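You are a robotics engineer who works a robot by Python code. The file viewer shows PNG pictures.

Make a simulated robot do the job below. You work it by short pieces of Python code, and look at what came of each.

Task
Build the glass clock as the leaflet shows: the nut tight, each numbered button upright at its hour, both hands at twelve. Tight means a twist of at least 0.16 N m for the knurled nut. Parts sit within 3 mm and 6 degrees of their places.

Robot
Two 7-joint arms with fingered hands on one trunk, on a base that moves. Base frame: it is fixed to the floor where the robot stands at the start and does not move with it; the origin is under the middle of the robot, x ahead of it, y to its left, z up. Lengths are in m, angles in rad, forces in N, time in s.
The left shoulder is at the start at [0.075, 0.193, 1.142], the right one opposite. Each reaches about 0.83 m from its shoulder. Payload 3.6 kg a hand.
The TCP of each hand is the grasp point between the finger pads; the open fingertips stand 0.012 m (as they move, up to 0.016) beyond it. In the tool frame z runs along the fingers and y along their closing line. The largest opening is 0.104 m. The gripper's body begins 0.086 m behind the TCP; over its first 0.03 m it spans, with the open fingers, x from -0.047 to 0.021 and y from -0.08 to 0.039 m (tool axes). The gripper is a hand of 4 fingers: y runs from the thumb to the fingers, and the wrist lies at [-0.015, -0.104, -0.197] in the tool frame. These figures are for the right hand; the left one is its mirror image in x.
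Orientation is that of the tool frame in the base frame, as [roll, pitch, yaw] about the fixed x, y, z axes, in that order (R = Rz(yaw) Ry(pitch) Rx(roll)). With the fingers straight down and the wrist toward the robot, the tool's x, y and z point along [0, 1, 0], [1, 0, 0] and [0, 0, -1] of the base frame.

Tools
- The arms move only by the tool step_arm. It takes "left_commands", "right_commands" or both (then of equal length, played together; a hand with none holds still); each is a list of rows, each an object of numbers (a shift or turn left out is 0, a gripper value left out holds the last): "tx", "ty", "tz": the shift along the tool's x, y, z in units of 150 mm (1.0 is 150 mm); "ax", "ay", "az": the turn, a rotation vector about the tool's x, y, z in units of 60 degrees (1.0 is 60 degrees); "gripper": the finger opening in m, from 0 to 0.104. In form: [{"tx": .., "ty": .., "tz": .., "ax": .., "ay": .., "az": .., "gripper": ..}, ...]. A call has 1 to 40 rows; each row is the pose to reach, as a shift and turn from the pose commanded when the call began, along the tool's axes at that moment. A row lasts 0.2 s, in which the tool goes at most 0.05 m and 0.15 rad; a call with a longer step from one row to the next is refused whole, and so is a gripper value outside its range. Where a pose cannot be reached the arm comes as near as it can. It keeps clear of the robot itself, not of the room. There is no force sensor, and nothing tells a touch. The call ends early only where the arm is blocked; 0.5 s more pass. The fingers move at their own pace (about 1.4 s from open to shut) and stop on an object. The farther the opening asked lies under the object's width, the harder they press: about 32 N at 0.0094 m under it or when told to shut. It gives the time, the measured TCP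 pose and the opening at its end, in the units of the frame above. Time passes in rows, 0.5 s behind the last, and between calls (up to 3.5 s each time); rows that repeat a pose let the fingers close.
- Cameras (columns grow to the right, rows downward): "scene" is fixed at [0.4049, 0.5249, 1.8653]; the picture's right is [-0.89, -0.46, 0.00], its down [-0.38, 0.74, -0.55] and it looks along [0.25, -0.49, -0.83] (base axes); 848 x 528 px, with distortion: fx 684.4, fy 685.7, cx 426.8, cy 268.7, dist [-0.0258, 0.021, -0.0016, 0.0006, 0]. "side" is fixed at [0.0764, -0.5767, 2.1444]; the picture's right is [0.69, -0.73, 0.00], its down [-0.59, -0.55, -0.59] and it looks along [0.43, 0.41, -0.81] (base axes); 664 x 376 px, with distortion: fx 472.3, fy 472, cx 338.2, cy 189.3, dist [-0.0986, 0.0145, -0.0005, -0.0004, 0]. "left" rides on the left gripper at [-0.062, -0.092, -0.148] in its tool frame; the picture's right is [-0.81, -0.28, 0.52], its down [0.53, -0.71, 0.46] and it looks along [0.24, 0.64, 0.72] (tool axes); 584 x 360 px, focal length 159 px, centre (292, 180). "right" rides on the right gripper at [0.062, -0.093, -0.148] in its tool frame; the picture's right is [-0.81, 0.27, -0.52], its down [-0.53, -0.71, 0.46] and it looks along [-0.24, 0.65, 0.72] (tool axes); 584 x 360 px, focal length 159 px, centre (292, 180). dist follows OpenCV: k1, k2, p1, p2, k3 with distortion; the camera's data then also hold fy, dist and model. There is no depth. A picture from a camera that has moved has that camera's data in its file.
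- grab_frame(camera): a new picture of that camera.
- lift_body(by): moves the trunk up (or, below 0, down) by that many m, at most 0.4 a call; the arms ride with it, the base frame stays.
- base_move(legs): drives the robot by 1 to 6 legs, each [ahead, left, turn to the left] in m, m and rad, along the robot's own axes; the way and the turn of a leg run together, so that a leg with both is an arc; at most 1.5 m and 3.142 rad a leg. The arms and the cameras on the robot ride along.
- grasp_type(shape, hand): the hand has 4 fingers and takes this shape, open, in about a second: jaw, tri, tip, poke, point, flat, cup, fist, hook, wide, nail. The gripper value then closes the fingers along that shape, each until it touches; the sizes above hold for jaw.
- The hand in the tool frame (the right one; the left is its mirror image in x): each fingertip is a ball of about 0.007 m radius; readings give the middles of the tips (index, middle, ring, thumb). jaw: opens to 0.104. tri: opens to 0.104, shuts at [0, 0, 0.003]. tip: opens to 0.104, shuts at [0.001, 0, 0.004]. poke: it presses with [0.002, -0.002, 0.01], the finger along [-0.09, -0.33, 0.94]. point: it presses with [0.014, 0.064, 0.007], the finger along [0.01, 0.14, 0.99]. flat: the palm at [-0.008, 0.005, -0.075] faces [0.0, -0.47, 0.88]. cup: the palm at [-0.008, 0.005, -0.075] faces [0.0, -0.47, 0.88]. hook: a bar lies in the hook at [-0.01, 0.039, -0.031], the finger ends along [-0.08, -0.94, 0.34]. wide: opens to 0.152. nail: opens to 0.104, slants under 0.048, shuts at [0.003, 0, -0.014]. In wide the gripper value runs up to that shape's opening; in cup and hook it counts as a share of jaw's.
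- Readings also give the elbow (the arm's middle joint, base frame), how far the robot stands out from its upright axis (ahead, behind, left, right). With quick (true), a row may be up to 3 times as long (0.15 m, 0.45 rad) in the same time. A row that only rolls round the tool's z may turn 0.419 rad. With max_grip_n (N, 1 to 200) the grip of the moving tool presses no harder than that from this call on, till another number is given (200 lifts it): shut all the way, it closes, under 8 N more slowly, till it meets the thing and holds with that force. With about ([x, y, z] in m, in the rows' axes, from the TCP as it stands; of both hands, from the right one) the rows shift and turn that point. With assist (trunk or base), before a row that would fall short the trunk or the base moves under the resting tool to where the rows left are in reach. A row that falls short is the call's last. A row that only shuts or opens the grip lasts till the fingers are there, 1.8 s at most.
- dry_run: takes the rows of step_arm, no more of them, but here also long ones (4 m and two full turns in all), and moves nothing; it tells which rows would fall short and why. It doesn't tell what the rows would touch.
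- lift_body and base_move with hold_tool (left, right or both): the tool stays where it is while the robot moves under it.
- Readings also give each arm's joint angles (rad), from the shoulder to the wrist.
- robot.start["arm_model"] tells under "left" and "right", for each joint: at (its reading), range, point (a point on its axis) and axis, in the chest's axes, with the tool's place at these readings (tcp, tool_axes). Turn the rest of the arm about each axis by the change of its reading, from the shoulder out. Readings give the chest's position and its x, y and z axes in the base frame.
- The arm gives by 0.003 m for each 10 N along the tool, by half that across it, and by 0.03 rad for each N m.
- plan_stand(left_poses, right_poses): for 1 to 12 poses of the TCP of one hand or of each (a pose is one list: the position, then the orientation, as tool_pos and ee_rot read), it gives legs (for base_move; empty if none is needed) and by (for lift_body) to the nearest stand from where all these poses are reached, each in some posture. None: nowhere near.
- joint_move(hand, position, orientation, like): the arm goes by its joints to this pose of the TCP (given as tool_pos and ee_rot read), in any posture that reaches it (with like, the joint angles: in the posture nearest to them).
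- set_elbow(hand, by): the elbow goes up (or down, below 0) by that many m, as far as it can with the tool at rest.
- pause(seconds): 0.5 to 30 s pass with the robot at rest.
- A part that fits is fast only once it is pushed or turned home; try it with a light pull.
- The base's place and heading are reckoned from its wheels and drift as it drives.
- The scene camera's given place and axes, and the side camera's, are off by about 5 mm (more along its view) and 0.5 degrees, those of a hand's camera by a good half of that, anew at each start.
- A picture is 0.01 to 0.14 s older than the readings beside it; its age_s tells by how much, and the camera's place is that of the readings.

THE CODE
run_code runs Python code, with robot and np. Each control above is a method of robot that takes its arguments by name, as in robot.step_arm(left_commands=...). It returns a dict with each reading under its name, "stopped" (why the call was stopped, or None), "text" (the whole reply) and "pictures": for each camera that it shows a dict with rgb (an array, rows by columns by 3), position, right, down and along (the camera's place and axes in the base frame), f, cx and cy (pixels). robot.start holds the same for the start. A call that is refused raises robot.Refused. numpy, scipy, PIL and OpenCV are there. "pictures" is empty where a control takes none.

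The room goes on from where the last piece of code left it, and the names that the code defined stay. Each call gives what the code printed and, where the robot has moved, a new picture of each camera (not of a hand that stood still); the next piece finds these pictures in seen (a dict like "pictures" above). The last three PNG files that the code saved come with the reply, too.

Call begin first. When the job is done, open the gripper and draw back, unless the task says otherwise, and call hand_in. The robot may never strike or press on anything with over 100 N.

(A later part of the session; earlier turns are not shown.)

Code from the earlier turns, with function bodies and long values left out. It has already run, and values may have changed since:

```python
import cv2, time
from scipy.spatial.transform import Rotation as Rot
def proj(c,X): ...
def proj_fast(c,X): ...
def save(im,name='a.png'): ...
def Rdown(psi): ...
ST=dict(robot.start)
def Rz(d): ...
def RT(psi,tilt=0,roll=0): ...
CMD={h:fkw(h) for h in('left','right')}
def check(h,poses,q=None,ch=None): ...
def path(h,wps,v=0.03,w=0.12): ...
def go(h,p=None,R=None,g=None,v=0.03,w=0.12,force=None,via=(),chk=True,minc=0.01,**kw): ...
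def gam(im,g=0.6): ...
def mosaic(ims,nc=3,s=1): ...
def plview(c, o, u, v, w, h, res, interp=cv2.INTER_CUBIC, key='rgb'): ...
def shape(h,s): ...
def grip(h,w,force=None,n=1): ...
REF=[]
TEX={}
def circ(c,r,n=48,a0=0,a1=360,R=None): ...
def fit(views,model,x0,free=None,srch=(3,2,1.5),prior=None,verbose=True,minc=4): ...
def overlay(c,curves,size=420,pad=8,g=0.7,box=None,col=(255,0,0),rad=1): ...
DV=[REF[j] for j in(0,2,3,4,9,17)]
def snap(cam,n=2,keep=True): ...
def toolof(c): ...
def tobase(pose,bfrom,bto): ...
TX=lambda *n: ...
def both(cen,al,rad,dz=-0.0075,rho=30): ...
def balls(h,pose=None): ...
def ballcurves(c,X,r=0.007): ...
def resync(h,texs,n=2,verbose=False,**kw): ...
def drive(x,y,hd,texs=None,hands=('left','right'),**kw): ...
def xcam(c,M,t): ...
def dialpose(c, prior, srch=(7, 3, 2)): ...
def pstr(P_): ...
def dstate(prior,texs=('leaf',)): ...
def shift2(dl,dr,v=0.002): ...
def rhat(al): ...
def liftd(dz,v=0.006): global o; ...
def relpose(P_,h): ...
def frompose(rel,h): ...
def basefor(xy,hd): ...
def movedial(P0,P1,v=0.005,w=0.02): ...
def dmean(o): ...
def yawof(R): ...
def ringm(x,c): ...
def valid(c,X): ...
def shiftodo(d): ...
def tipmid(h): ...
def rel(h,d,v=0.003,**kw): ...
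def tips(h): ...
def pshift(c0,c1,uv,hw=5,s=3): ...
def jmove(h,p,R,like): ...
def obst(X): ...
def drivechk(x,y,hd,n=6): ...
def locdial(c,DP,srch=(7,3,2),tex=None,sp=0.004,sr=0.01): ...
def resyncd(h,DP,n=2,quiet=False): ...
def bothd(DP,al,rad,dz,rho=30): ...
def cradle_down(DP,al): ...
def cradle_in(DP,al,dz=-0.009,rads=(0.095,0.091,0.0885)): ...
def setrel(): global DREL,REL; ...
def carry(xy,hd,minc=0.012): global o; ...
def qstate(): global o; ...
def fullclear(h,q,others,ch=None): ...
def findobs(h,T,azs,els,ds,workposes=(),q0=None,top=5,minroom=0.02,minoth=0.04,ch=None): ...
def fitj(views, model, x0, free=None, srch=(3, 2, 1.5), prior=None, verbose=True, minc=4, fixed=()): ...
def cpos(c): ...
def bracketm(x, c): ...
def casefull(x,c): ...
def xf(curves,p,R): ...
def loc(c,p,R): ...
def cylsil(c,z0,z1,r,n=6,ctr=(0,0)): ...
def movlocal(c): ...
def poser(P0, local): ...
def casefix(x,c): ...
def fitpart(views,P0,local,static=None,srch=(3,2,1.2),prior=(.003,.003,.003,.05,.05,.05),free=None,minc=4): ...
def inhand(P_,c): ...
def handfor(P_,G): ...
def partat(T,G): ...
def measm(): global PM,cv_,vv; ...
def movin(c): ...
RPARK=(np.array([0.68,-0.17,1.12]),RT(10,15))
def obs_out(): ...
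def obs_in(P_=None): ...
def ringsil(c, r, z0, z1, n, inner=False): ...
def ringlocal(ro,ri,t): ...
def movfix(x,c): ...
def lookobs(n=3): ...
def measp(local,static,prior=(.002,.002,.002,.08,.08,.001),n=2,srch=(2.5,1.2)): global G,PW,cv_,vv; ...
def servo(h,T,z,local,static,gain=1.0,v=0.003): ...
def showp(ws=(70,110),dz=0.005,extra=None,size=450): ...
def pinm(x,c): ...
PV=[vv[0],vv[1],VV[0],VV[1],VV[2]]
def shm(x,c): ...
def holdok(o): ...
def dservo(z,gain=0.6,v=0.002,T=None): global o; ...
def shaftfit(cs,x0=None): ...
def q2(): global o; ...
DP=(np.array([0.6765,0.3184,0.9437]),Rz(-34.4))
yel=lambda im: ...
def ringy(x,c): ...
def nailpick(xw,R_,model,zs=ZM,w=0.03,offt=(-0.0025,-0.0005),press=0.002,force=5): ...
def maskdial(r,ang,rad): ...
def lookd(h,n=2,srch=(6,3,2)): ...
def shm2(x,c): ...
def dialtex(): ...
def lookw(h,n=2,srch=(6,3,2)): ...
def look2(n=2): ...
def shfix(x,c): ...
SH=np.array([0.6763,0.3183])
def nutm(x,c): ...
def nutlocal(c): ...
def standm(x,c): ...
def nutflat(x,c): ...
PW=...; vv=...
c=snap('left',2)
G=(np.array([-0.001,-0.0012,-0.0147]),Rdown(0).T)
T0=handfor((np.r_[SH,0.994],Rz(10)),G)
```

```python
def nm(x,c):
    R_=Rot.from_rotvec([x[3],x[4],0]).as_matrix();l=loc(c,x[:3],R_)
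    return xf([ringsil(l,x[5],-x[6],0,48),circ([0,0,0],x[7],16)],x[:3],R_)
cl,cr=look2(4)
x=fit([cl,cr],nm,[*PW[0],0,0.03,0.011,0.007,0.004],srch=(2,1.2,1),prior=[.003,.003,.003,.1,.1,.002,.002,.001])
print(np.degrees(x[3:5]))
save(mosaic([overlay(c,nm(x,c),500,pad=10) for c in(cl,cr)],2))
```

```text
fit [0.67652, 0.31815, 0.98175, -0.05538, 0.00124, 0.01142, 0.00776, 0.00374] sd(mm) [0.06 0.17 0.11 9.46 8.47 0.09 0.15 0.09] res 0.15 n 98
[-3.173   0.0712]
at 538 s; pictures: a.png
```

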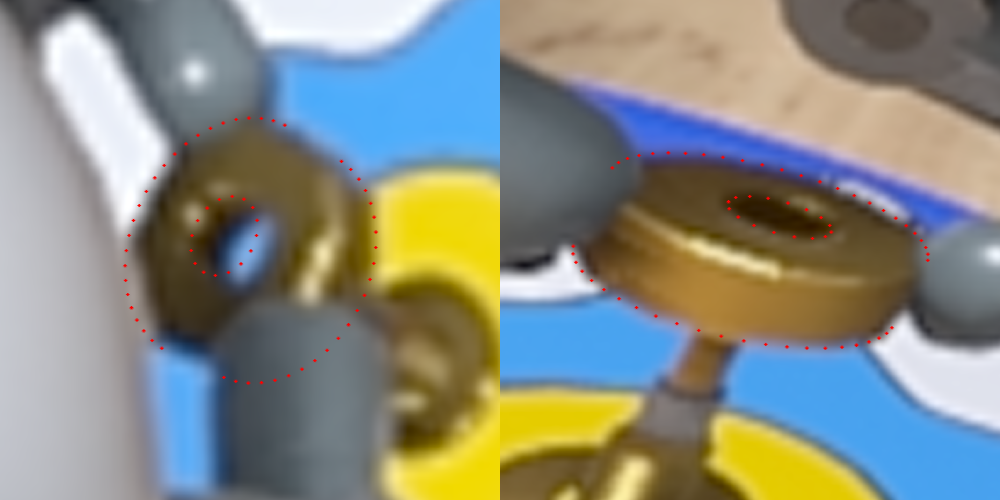

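```python
def nutlocal(c): return [ringsil(c,0.0114,-0.0077,0,40),circ([0,0,0],0.0038,12)]
def turnabout(h,rv,ctr,**kw):
    M=Rot.from_rotvec(np.radians(rv)).as_matrix();p,R=CMD[h];return go(h,ctr+M@(p-ctr),M@R,chk=False,**kw)
turnabout('left',[3,0,0],CMD['left'][0]+CMD['left'][1]@G[0],w=0.02)
measp(nutlocal,None)
servo('left',SH,0.975,nutlocal,None,gain=0.5,v=0.002)
servo('left',SH,0.970,nutlocal,None,gain=0.5,v=0.002)
servo('left',SH,0.965,nutlocal,None,gain=0.5,v=0.0015)
print(G[0],tips('left'));showp((60,80),dz=0.008,extra=shfix)
```

```text
part [0.6771 0.3176 0.9816] yaw 9.85 tilt [ 0.01 -0.03] sd [0.1  0.17 0.16 7.03 9.98 1.  ] res 0.12
part [0.6759 0.3186 0.976 ] yaw 9.90 tilt [ 0.02 -0.17] sd [0.1  0.17 0.18 7.46 9.71 1.  ] res 0.11
part [0.6759 0.3182 0.9697] yaw 9.86 tilt [ 0.06 -0.93] sd [ 0.11  0.18  0.21  8.47 10.11  1.  ] res 0.14
part [0.6763 0.3184 0.9645] yaw 9.86 tilt [ 0.24 -1.23] sd [ 0.12  0.19  0.21 10.39 11.45  1.  ] res 0.15
[-0.0003 -0.0001 -0.0134] [ -3.3  17.  -13.9  -1.9 -19.9 -14.7]
at 542 s; pictures: scene, left, side, a.png
```

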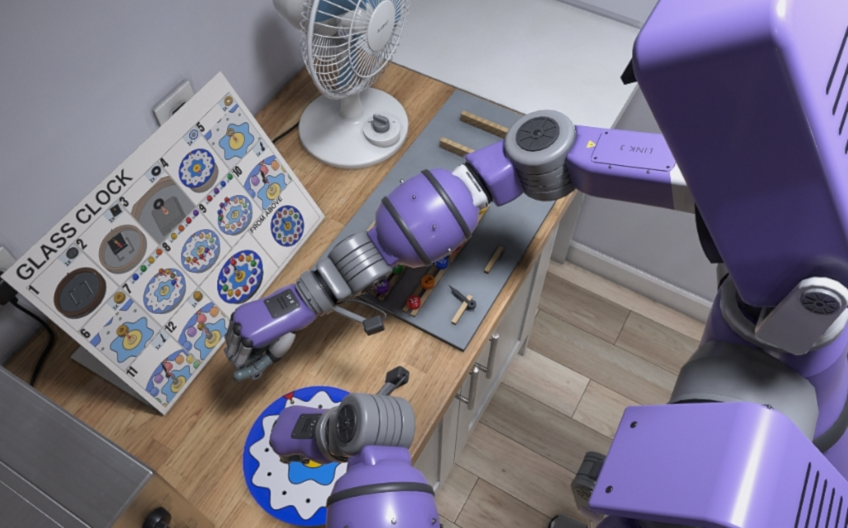

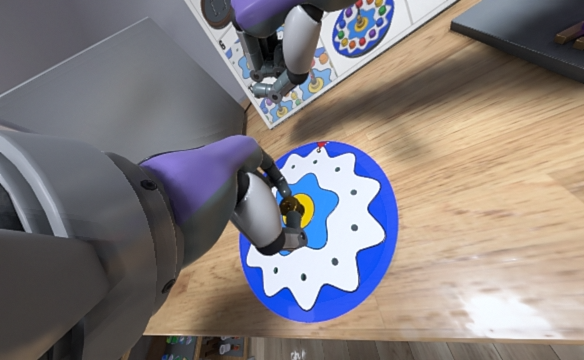

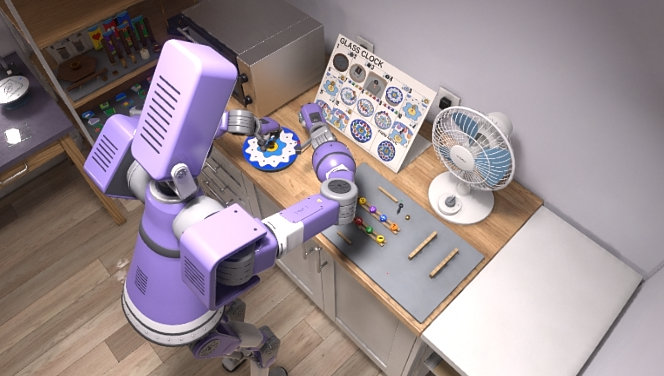

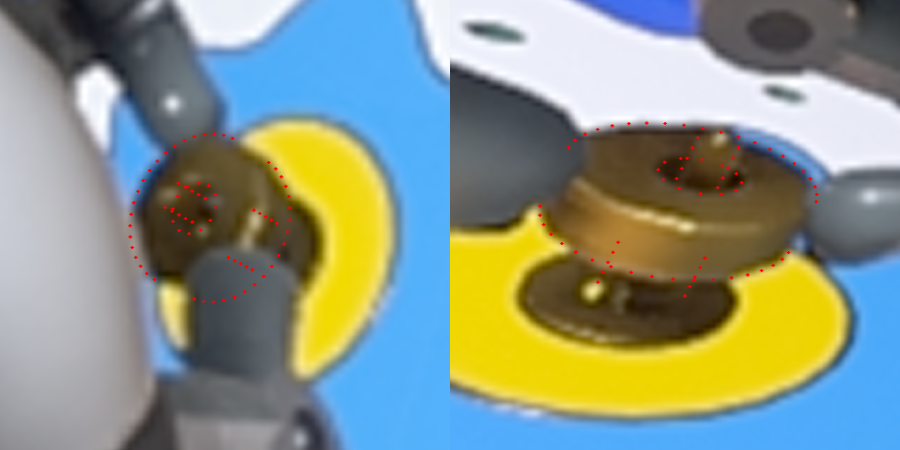

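```python
for k in range(4):
    rel('left',[0,0,-0.001],v=0.001);measp(nutlocal,None);print(CMD['left'][0],toolof(vv[0])[0],G[0],tips('left'))
showp((60,80),dz=0.008,extra=shfix)
```

```text
part [0.6762 0.3179 0.9641] yaw 9.85 tilt [ 0.72 -2.94] sd [ 0.14  0.25  0.25 15.23 18.31  1.  ] res 0.23
[0.6772 0.3196 0.9492] [0.6763 0.3194 0.9505] [-0.0007 -0.0003 -0.0137] [ -3.3  17.  -13.9  -1.9 -19.9 -14.7]
part [0.6761 0.3178 0.9643] yaw 9.85 tilt [ 1.2  -3.16] sd [ 0.16  0.29  0.29 17.16 20.52  1.  ] res 0.26
[0.6772 0.3196 0.9482] [0.6763 0.3195 0.9503] [-0.0009 -0.0004 -0.014 ] [ -3.3  17.  -13.9  -1.9 -19.9 -14.7]
part [0.6763 0.3179 0.962 ] yaw 9.85 tilt [ 0.35 -3.21] sd [ 0.14  0.29  0.27 17.76 23.26  1.  ] res 0.25
[0.6772 0.3196 0.9472] [0.6763 0.3194 0.9487] [-0.0008 -0.0002 -0.0134] [ -3.3  17.  -13.9  -1.9 -19.9 -14.7]
part [0.6761 0.3181 0.9614] yaw 9.87 tilt [-0.03 -3.08] sd [ 0.14  0.23  0.23 14.87 18.66  1.  ] res 0.22
[0.6772 0.3196 0.9462] [0.676  0.3194 0.9483] [-0.0005 -0.0001 -0.0132] [ -3.3  17.  -13.9  -1.9 -19.9 -14.7]
at 543 s; pictures: scene, left, side, a.png
```

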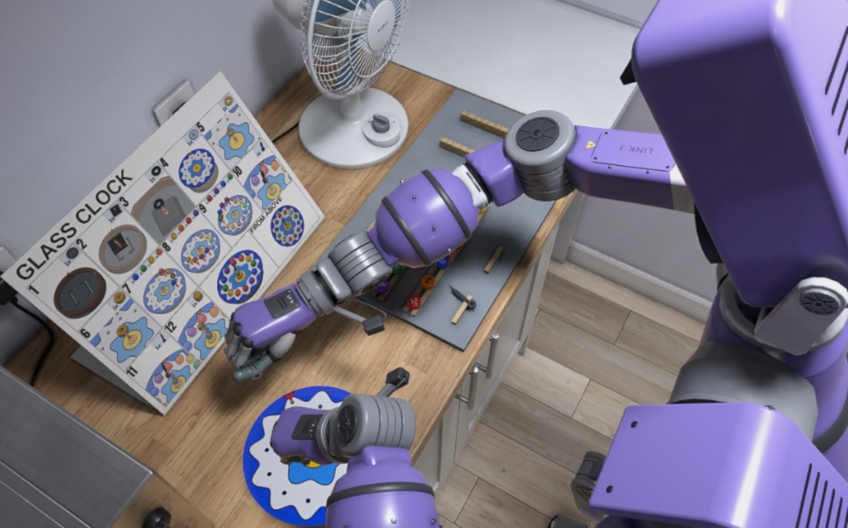

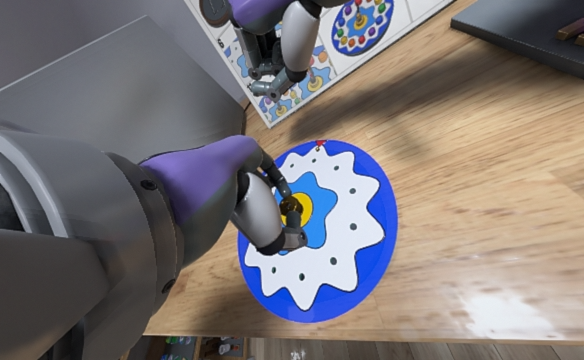

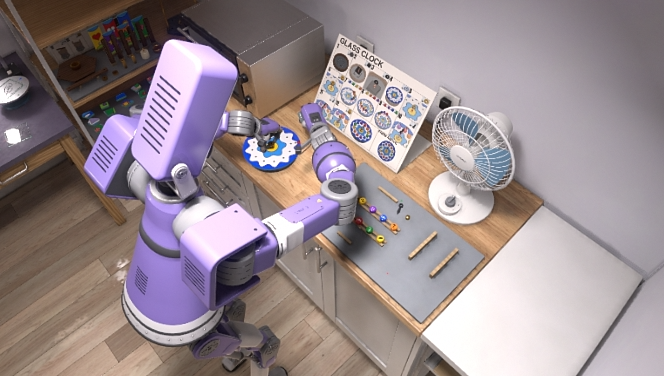

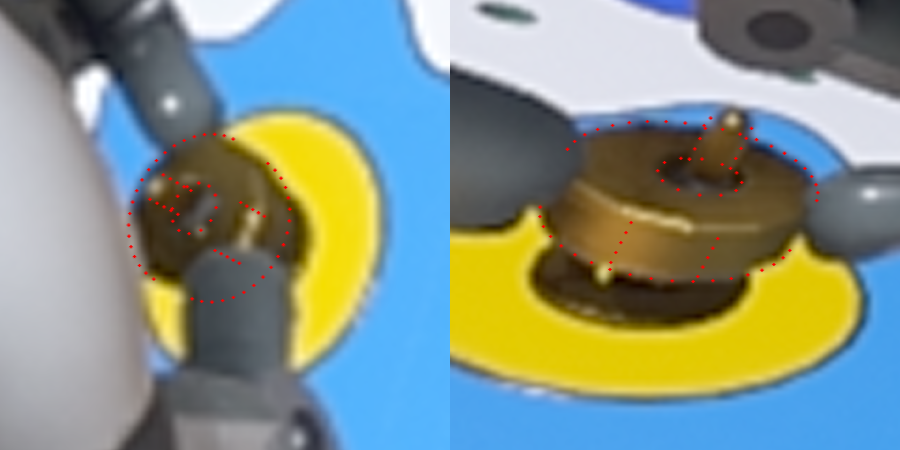

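```python
for k in range(2):
    rel('left',[0,0,-0.001],v=0.001);measp(nutlocal,None);print(CMD['left'][0],toolof(vv[0])[0],G[0],tips('left'))
showp((60,80),dz=0.008,extra=shfix)
```

```text
part [0.6764 0.3175 0.9595] yaw 9.85 tilt [ 0.03 -3.38] sd [ 0.13  0.22  0.22 12.47 15.91  1.  ] res 0.18
[0.6772 0.3196 0.9452] [0.6764 0.3187 0.9462] [-0.0005 -0.0002 -0.0133] [ -3.3  17.  -13.9  -1.9 -19.9 -14.7]
part [0.6768 0.3181 0.9582] yaw 9.86 tilt [-0.4  -2.74] sd [ 0.13  0.2   0.2  11.44 15.4   1.  ] res 0.18
[0.6772 0.3196 0.9442] [0.677  0.3193 0.945 ] [-0.0005 -0.0003 -0.0133] [ -3.3  17.  -13.9  -1.9 -19.9 -14.7]
at 545 s; pictures: scene, left, side, a.png
```

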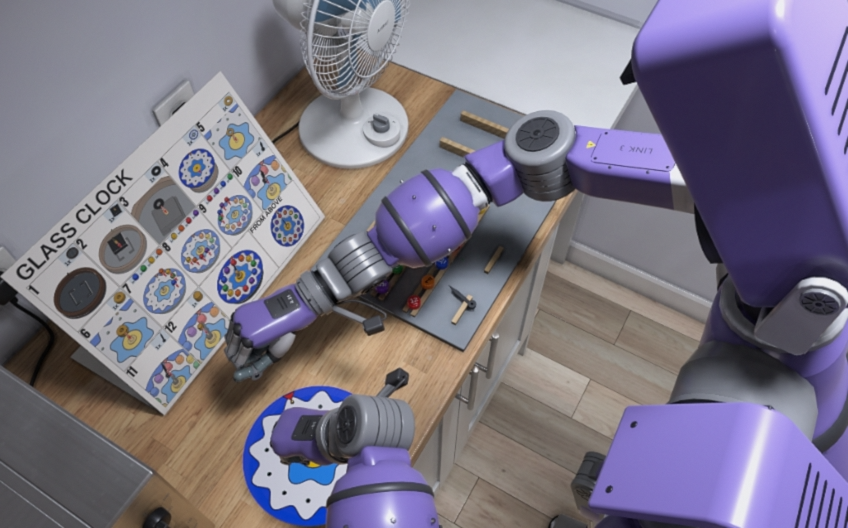

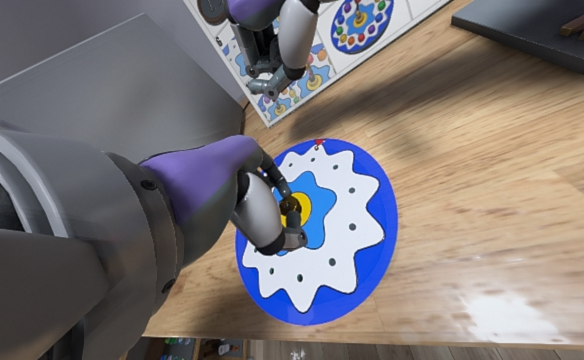

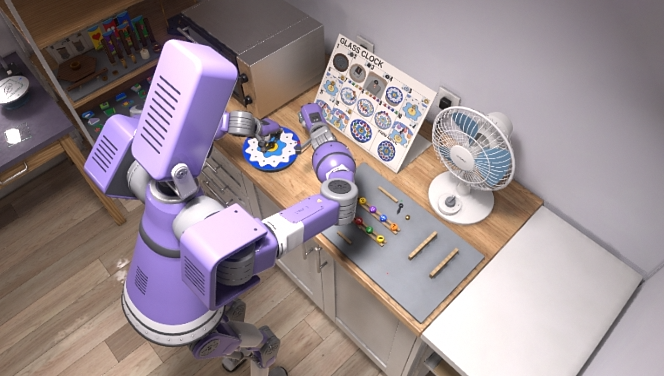

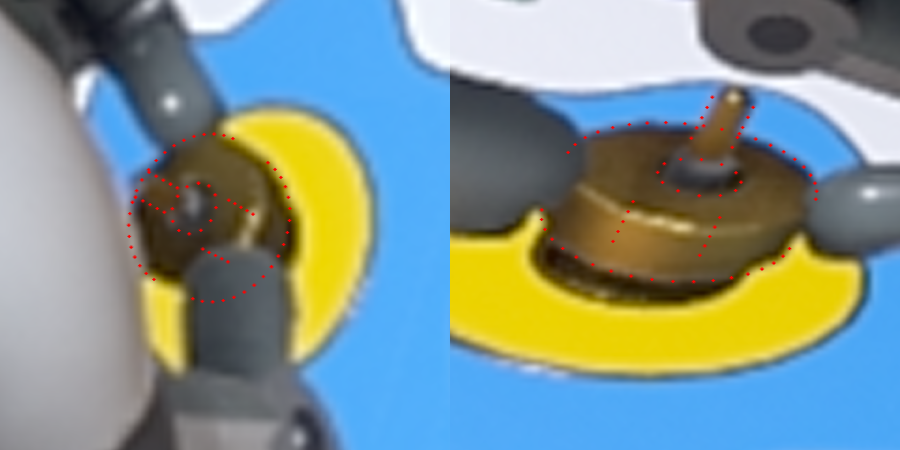

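```python
for k in range(6):
    rel('left',[0,0,-0.001],v=0.001);measp(nutlocal,None);t_=toolof(vv[0])[0];print(CMD['left'][0],t_,G[0],tips('left'))
    if t_[2]-CMD['left'][0][2]>0.0028 or G[0][2]<-0.0148: break
showp((60,80),dz=0.008,extra=shfix)
```

```text
part [0.6764 0.3178 0.9578] yaw 9.87 tilt [-0.64 -3.2 ] sd [ 0.13  0.21  0.21 12.66 15.95  1.  ] res 0.19
[0.6772 0.3196 0.9432] [0.6766 0.3192 0.9444] [-0.0006 -0.0004 -0.0135] [ -3.3  17.  -13.9  -1.9 -19.9 -14.7]
part [0.6764 0.3177 0.9566] yaw 9.88 tilt [-0.29 -2.77] sd [ 0.11  0.18  0.18 10.32 13.93  1.  ] res 0.16
[0.6772 0.3196 0.9422] [0.6765 0.319  0.9432] [-0.0006 -0.0003 -0.0135] [ -3.3  17.  -13.9  -1.9 -19.9 -14.7]
part [0.6763 0.3178 0.9553] yaw 9.90 tilt [-0.77 -2.34] sd [ 0.13  0.19  0.19 13.21 15.35  1.  ] res 0.16
[0.6772 0.3196 0.9412] [0.6764 0.319  0.9418] [-0.0004 -0.0002 -0.0135] [ -3.3  17.  -13.9  -1.9 -19.9 -14.7]
part [0.6762 0.3178 0.9542] yaw 9.86 tilt [-2.21 -3.57] sd [ 0.14  0.23  0.22 15.69 19.46  1.  ] res 0.22
[0.6772 0.3196 0.9402] [0.6765 0.319  0.9407] [-0.0004 -0.0004 -0.0135] [ -3.3  17.  -13.9  -1.9 -19.9 -14.7]
part [0.6764 0.319  0.9531] yaw 9.96 tilt [-1.36 -1.02] sd [ 0.12  0.23  0.22 13.08 17.12  1.  ] res 0.2
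[0.6772 0.3196 0.9392] [0.6764 0.3189 0.9397] [ 0.0008  0.0001 -0.0134] [ -2.9  17.5 -13.5  -2.6 -19.2 -15.1]
part [0.6763 0.3191 0.9531] yaw 9.95 tilt [-0.4  -0.99] sd [ 0.12  0.2   0.2  11.31 14.64  1.  ] res 0.17
[0.6772 0.3196 0.9382] [0.6767 0.3184 0.9399] [ 0.0014 -0.0001 -0.0132] [ -3.3  16.6 -12.9  -3.5 -17.  -15.2]
at 548 s; pictures: scene, left, side, a.png
```

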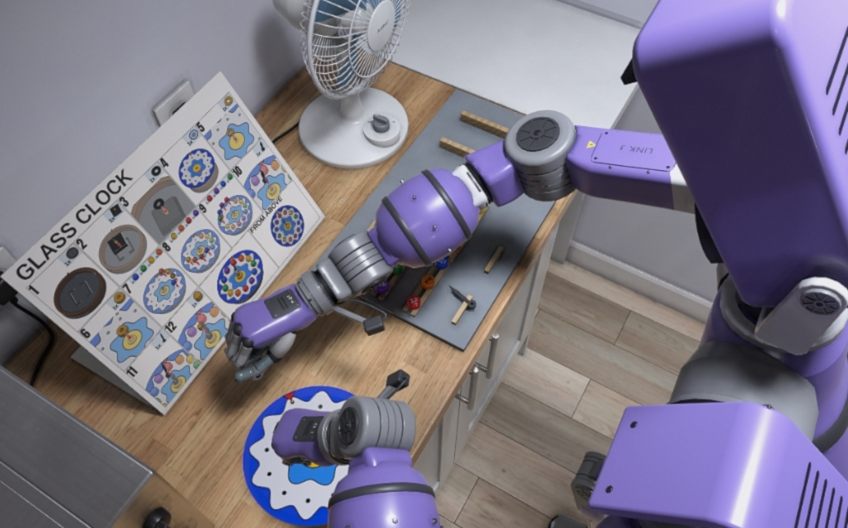

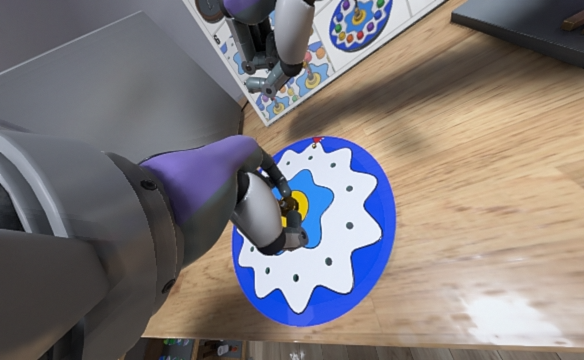

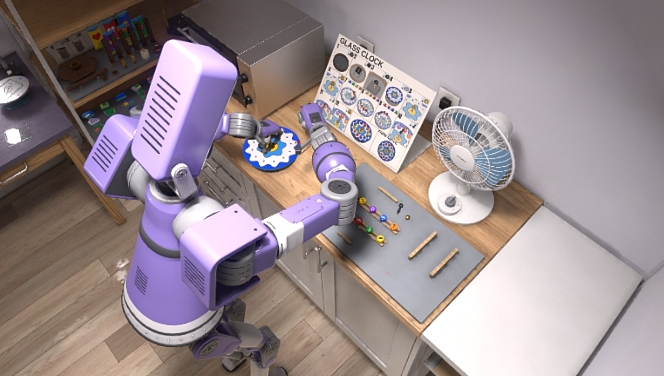

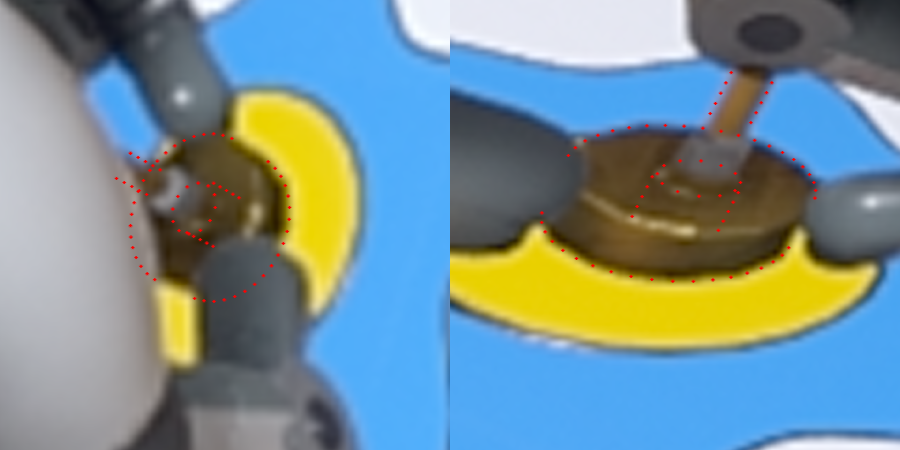

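```python
rel('left',[0,0,0.0015],v=0.001)
grip('left',0.036,n=2)
rel('left',[0,0,0.04],v=0.008)
cl,cr=look2(4)
x=fit([cl,cr],lambda x,c:nm(x,c),[*SH,0.953,0,0,0.0114,0.0077,0.004],free=[0,1,2,3,4],srch=(2,1.2,1),prior=[.003,.003,.003,.1,.1,.002,.002,.001]);print(np.degrees(x[3:5]))
xs=fit([cl,cr],lambda x,c:cylsil(c,0.9635,0.970,0.0019,8,ctr=x[:2])+cylsil(c,0.956,0.960,0.0028,5,ctr=x[:2]),[*SH],srch=(2,1))
NUT0=(cl,cr)
save(mosaic([overlay(c,k,450,box=[*proj(c,[*SH,0.955])[0],w_]) for c,w_ in((cl,45),(cr,75)) for k in([],nm(x,c))],2))
```

```text
fit [0.6765, 0.31897, 0.95298, 0.02647, -0.00151, 0.0114, 0.0077, 0.004] sd(mm) [ 0.06  0.13  0.12  8.99 11.08] res 0.14 n 103
[ 1.5165 -0.0865]
fit [0.67628, 0.31837] sd(mm) [0.06 0.22] res 0.2 n 49
at 552 s; pictures: scene, left, side, a.png
```

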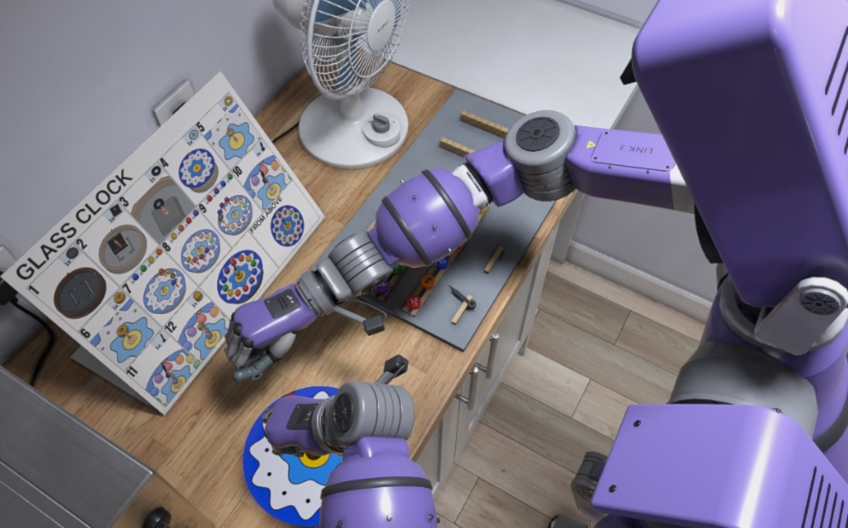

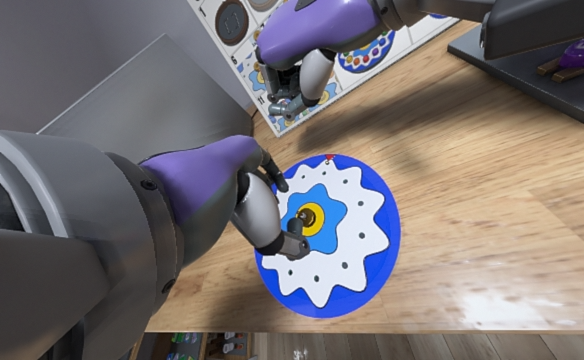

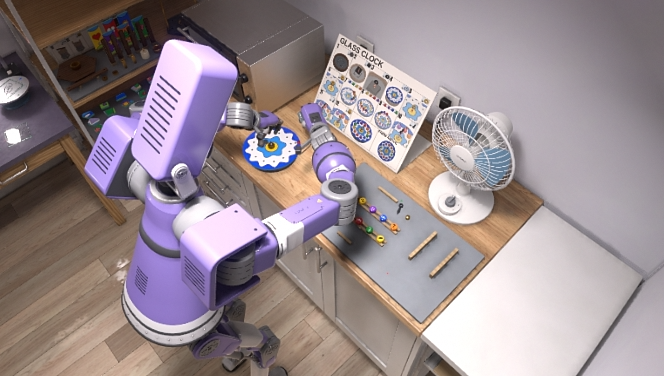

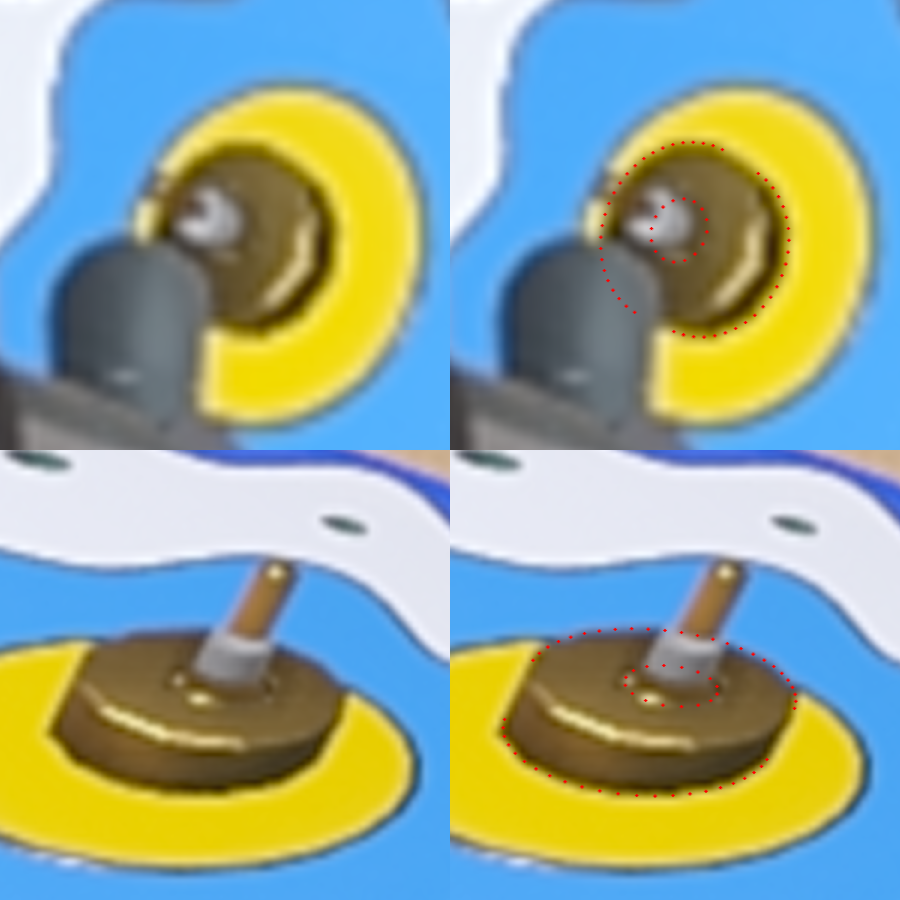

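```python
shape('left','tri')
CT=np.array([-0.0003,-0.0015,0])
def nutpose(psi,z,c=None): 
    R_=RT(psi);return np.r_[SH if c is None else c,z]-R_@CT,R_
for a,b in((30,-60),(40,-75)):
    print(check('left',path('left',[nutpose(a,0.98),nutpose(a,0.9565)]+[nutpose(k,0.9565) for k in np.linspace(a,b,10)])))
go('left',*nutpose(30,0.99),g=0.034,force=6,minc=-0.02)
go('left',*nutpose(30,0.961),v=0.005,chk=False)
cl,cr=look2(2);p,R=toolof(cl);print(p,CMD['left'][0],R.T@(np.r_[SH,0.953]-p),ST['left_fingertips'])
save(mosaic([overlay(c,[],450,box=[*proj(c,[*SH,0.955])[0],w_]) for c,w_ in((cl,70),(cr,130))],2))
```

```text
{'err': np.float64(0.0), 'room': (-0.004, 'case/fing'), 'other': (0.026, 'cam/cam'), 'q': array([ 1.18,  1.12, -1.13,  1.78,  1.6 , -0.9 , -0.56]), 'margin': 0.73}
{'err': np.float64(0.0), 'room': (-0.004, 'case/fing'), 'other': (0.013, 'cam/cam'), 'q': array([ 1.27,  1.07, -1.2 ,  1.66,  1.8 , -1.02, -0.93]), 'margin': 0.86}
[0.6768 0.3178 0.9623] [0.6774 0.3193 0.961 ] [ 0.0006 -0.0002  0.0093] [[-0.0089, 0.0243, 0.0041], [0.009, 0.0242, 0.0045], [0.0254, -0.0066, -0.0551], [-0.001, -0.0249, 0.0036]]
at 556 s; pictures: scene, left, side, a.png
```

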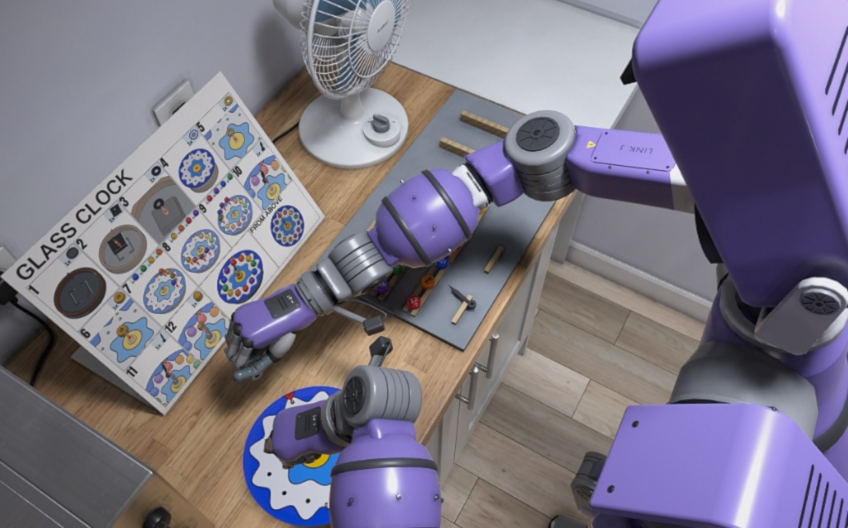

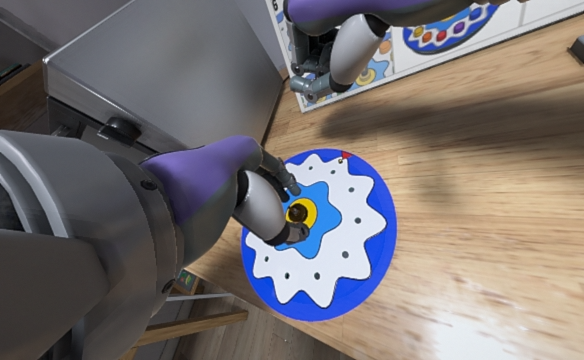

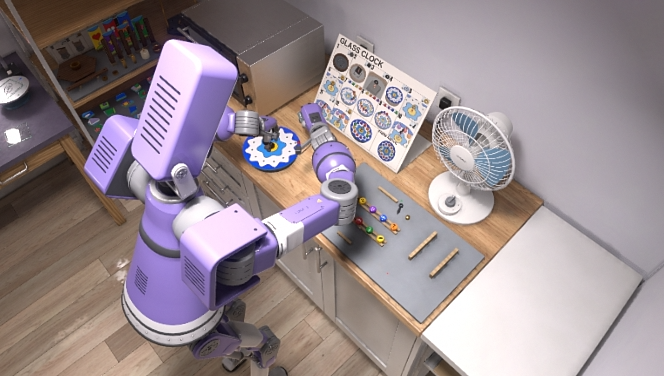

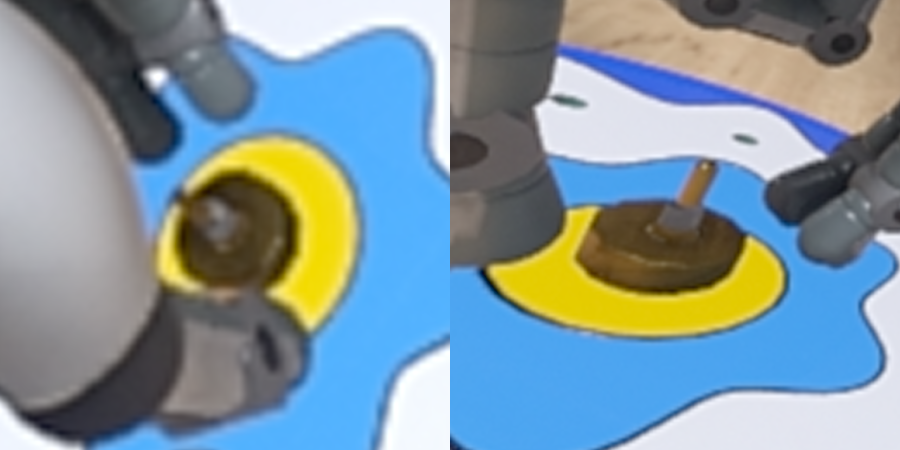

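```python
CR0=lookw('right',4)
def samecam(c0,n=2):
    c=snap(c0['name'],n);c.update({k:c0[k] for k in('position','right','down','along')});return c
def dialnow(n=2):
    c=samecam(CR0,n);P_=dialpose(c,DP);dialnow.c=c;return P_
def tlog(tag=''):
    P_=dialnow();cl=lookw('left',2);p,R=toolof(cl);e=Rot.from_matrix(R@CMD['left'][1].T).as_rotvec()
    print(tag,'dial',pstr(P_),'| err mm',((p-CMD['left'][0])*1e3).round(1),'mrad',(e*1e3).round(1),'z',p[2].round(4),(np.array(ST['left_fingertips'])[[0,1,3]]*1e3).round(1).ravel());tlog.cl=cl;return P_
tlog('hover')
go('left',*nutpose(30,0.9555),v=0.0015,chk=False);tlog('down')
grip('left',0.0,force=6,n=3);tlog('closed')
ims=[overlay(dialnow.c,[],400,box=[*proj(CR0,[*SH,0.955])[0],110])]
for ps in(15,0,-15,-30,-45,-60):
    go('left',*nutpose(ps,0.9555),w=0.06,chk=False);P_=tlog(ps)
    if ps in(0,-60): ims.append(overlay(dialnow.c,[],400,box=[*proj(CR0,[*SH,0.955])[0],110]))
    if P_ is None or abs(np.degrees(np.arctan2(P_[1][1,0],P_[1][0,0]))+34.4)>3: break
save(mosaic(ims,3))
```

```text
hover dial [0.6769 0.3192 0.9429] yaw -34.49 tilt [-0.25 -0.42] | err mm [-0.7 -1.5  1.3] mrad [ 8.1 -2.7 -1.2] z 0.9623 [ -8.9  24.3   4.1   9.   24.2   4.5  -1.  -24.9   3.6]
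down dial [0.6769 0.3193 0.9429] yaw -34.49 tilt [-0.18 -0.5 ] | err mm [-0.5 -1.6  1.4] mrad [ 7.1 -4.5 -1.6] z 0.9569 [ -8.9  24.3   4.1   9.   24.2   4.5  -1.  -24.9   3.6]
closed dial [0.6767 0.3193 0.9429] yaw -34.33 tilt [-0.09 -0.47] | err mm [-0.1 -1.6  1.2] mrad [ 3.6 -0.6 -5. ] z 0.9567 [ -9.4  11.9   3.9   9.3  14.1   4.7   0.1 -17.7   5.1]
15 dial [0.6766 0.3192 0.9429] yaw -34.20 tilt [-0.05 -0.33] | err mm [-0.1 -1.3  1.3] mrad [ 8.3 -2.6 27.2] z 0.9568 [ -7.9   7.4   2.6   9.7   9.4   3.2  -3.4 -13.2   2.7]
0 dial [0.6768 0.3192 0.9427] yaw -34.17 tilt [-0.08 -0.34] | err mm [-0.7 -1.8  1.1] mrad [2.1 1.9 0.2] z 0.9566 [ -7.9   7.4   2.6   8.5  10.8   4.   -3.1 -13.4   2.9]
-15 dial [0.677  0.3194 0.9429] yaw -34.42 tilt [-0.05 -0.3 ] | err mm [-1.6 -1.1  0.8] mrad [2.1 5.6 4.3] z 0.9563 [ -7.9   7.4   2.6   9.5  10.7   3.1  -3.1 -13.4   2.9]
-30 dial [0.6773 0.3195 0.9429] yaw -34.62 tilt [ 0.  -0.4] | err mm [-1.6 -1.9  0.7] mrad [0.4 2.9 3. ] z 0.9562 [ -7.4   6.4   2.7   9.5  10.7   3.1  -3.1 -13.4   2.9]
-45 dial [0.6778 0.3194 0.9428] yaw -34.71 tilt [-0.09 -0.41] | err mm [-1.4 -1.3  0.8] mrad [-2.8  1.1  6.7] z 0.9563 [ -8.2   7.1   3.2   9.5  10.7   3.1  -4.9 -12.8   3. ]
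-60 dial [0.6781 0.3194 0.9425] yaw -34.77 tilt [-0.03 -0.62] | err mm [-1.8 -0.8  0.6] mrad [0.7 4.5 8.9] z 0.9561 [ -8.2   7.1   3.2   9.5  10.7   3.1  -3.2 -13.4   3.8]
at 567 s; pictures: scene, left, side, a.png
```

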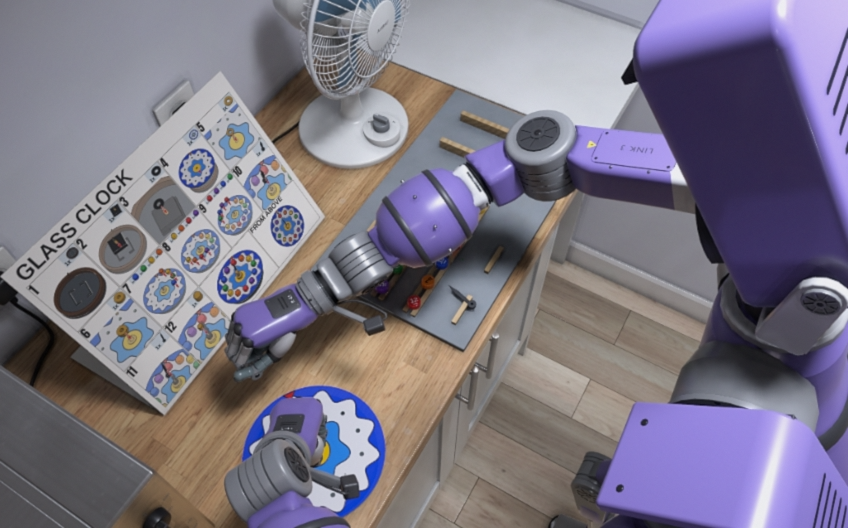

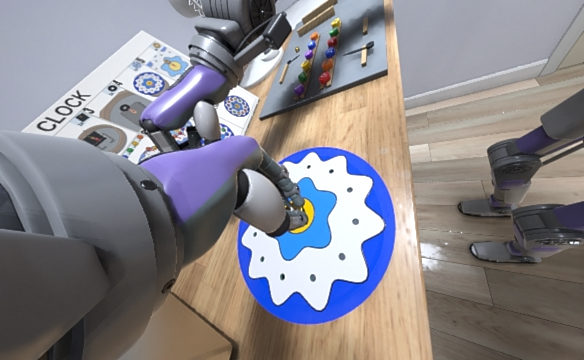

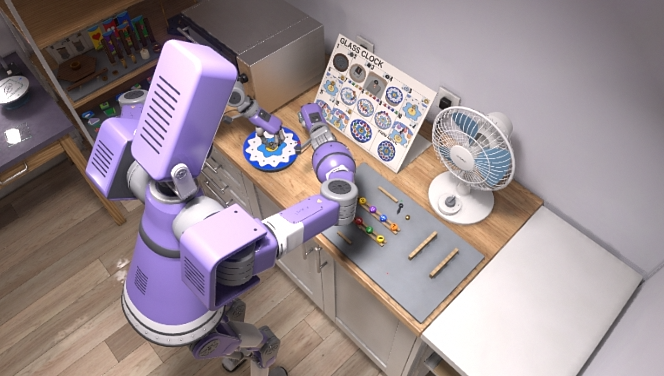

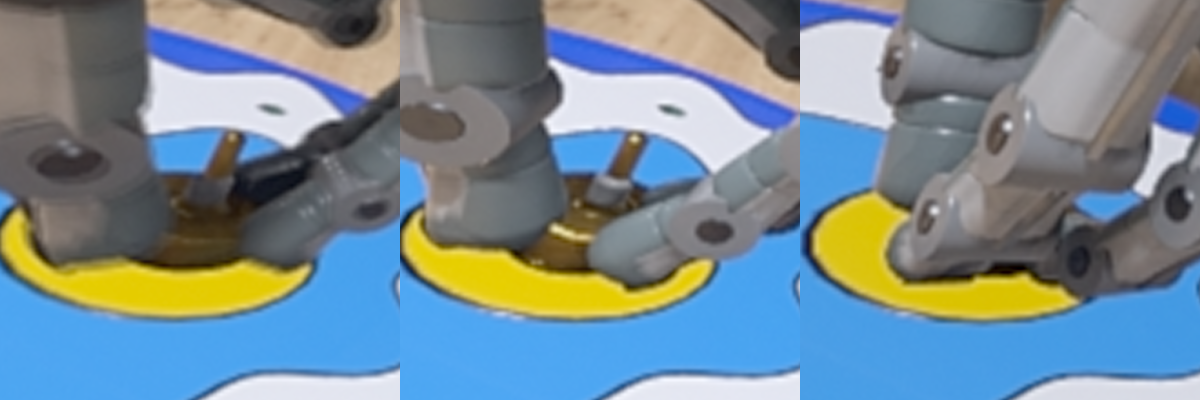

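```python
grip('left',0.036,n=2)
go('left',*nutpose(-20,0.99),via=[nutpose(-60,0.975)],v=0.008,chk=False)
cl,cr=look2(4)
x=fit([cl,cr],lambda x,c:nm(x,c),[*SH,0.953,0,0,0.0114,0.0077,0.004],free=[0,1,2,3,4],srch=(2,1.2,1),prior=[.003,.003,.003,.1,.1,.002,.002,.001]);print(np.degrees(x[3:5]))
xs=fit([cl,cr],lambda x,c:cylsil(c,0.9635,0.970,0.0019,8,ctr=x[:2])+cylsil(c,0.956,0.960,0.0028,5,ctr=x[:2]),[*SH],srch=(2,1))
print(pstr(dialnow()))
save(mosaic([overlay(c,[],600,box=[*proj(c,[*SH,0.955])[0],60],g=0.55) for c in(NUT0[1],cr)],2))
```

```text
fit [0.67703, 0.31772, 0.95349, 0.0278, -0.01375, 0.0114, 0.0077, 0.004] sd(mm) [ 0.06  0.1   0.09  8.43 12.42] res 0.11 n 100
[ 1.5926 -0.7877]
fit [0.67647, 0.31833] sd(mm) [0.07 0.2 ] res 0.26 n 46
[0.6775 0.3191 0.9429] yaw -34.76 tilt [-0.12 -0.36]
at 571 s; pictures: scene, left, side, a.png
```

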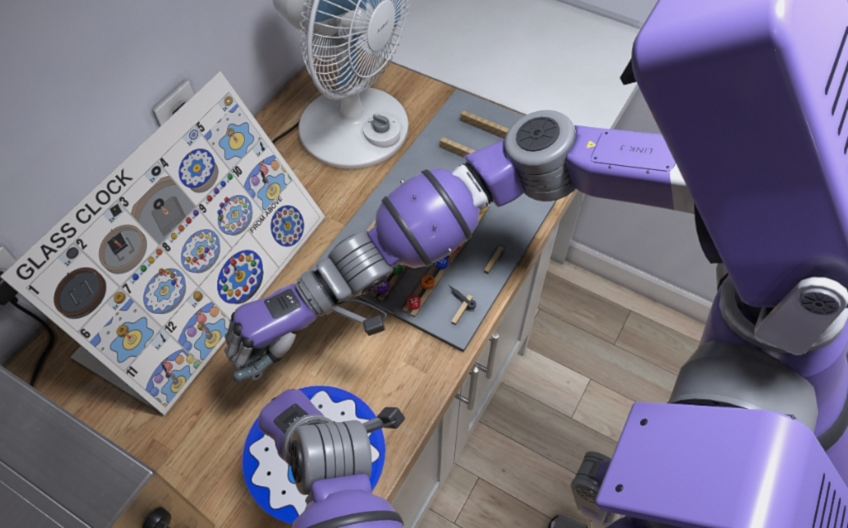

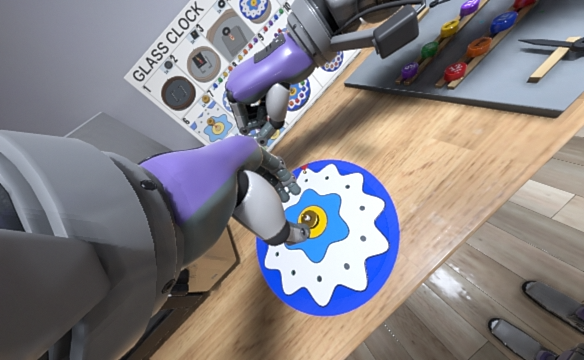

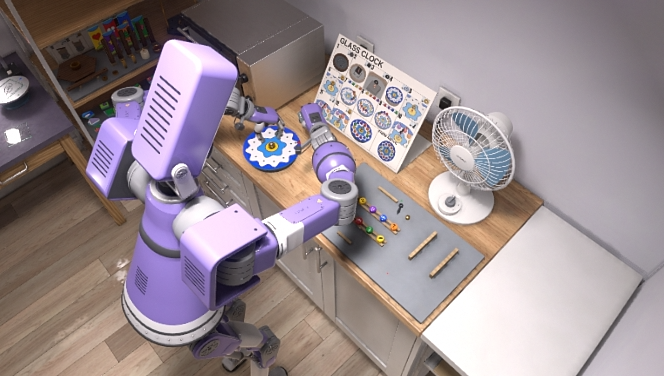

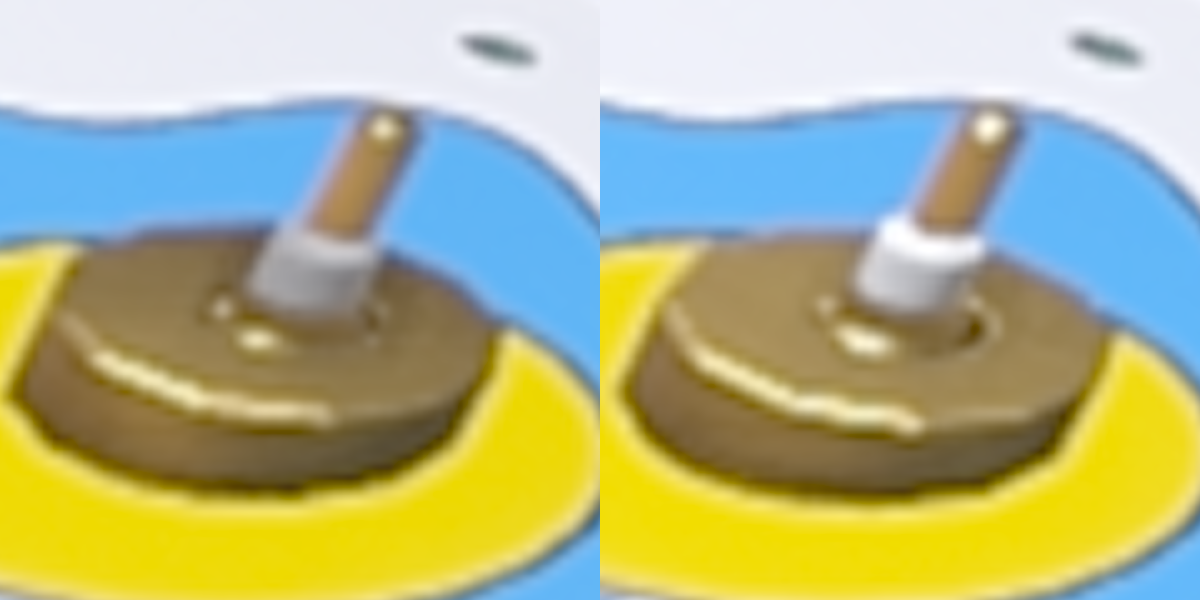

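```python
t=TEX['leaf']
save(cv2.resize(gam(plview(REF[13],t['o'],t['u'],t['v'],0.41,0.29,0.0004),1.0),None,fx=1,fy=1),'b.png')
ims=[]
for c in REF+DV+PV:
    uv=proj_fast(c,np.array([[0.8,-0.236,0.926]]))[0];H,W=c['rgb'].shape[:2]
    if 10<uv[0]<W-10 and 10<uv[1]<H-10:
        d=np.linalg.norm(np.array(c['position'])-[0.8,-0.236,0.926]);u2=proj_fast(c,np.array([[0.8,-0.256,0.926],[0.82,-0.236,0.926]]));w_=np.abs(u2-uv).max()*2.6
        ims.append((w_,overlay(c,[],260,box=[*uv,w_])))
ims.sort(key=lambda a:-a[0]);save(mosaic([i[1] for i in ims[:10]],5))
cr=lookw('right',4)
save(plview(cr,t['o']+0.0*t['u'],t['u'],t['v'],0.41,0.29,0.0004),'c.png')
```

```text
at 571 s; pictures: b.png, a.png, c.png
```

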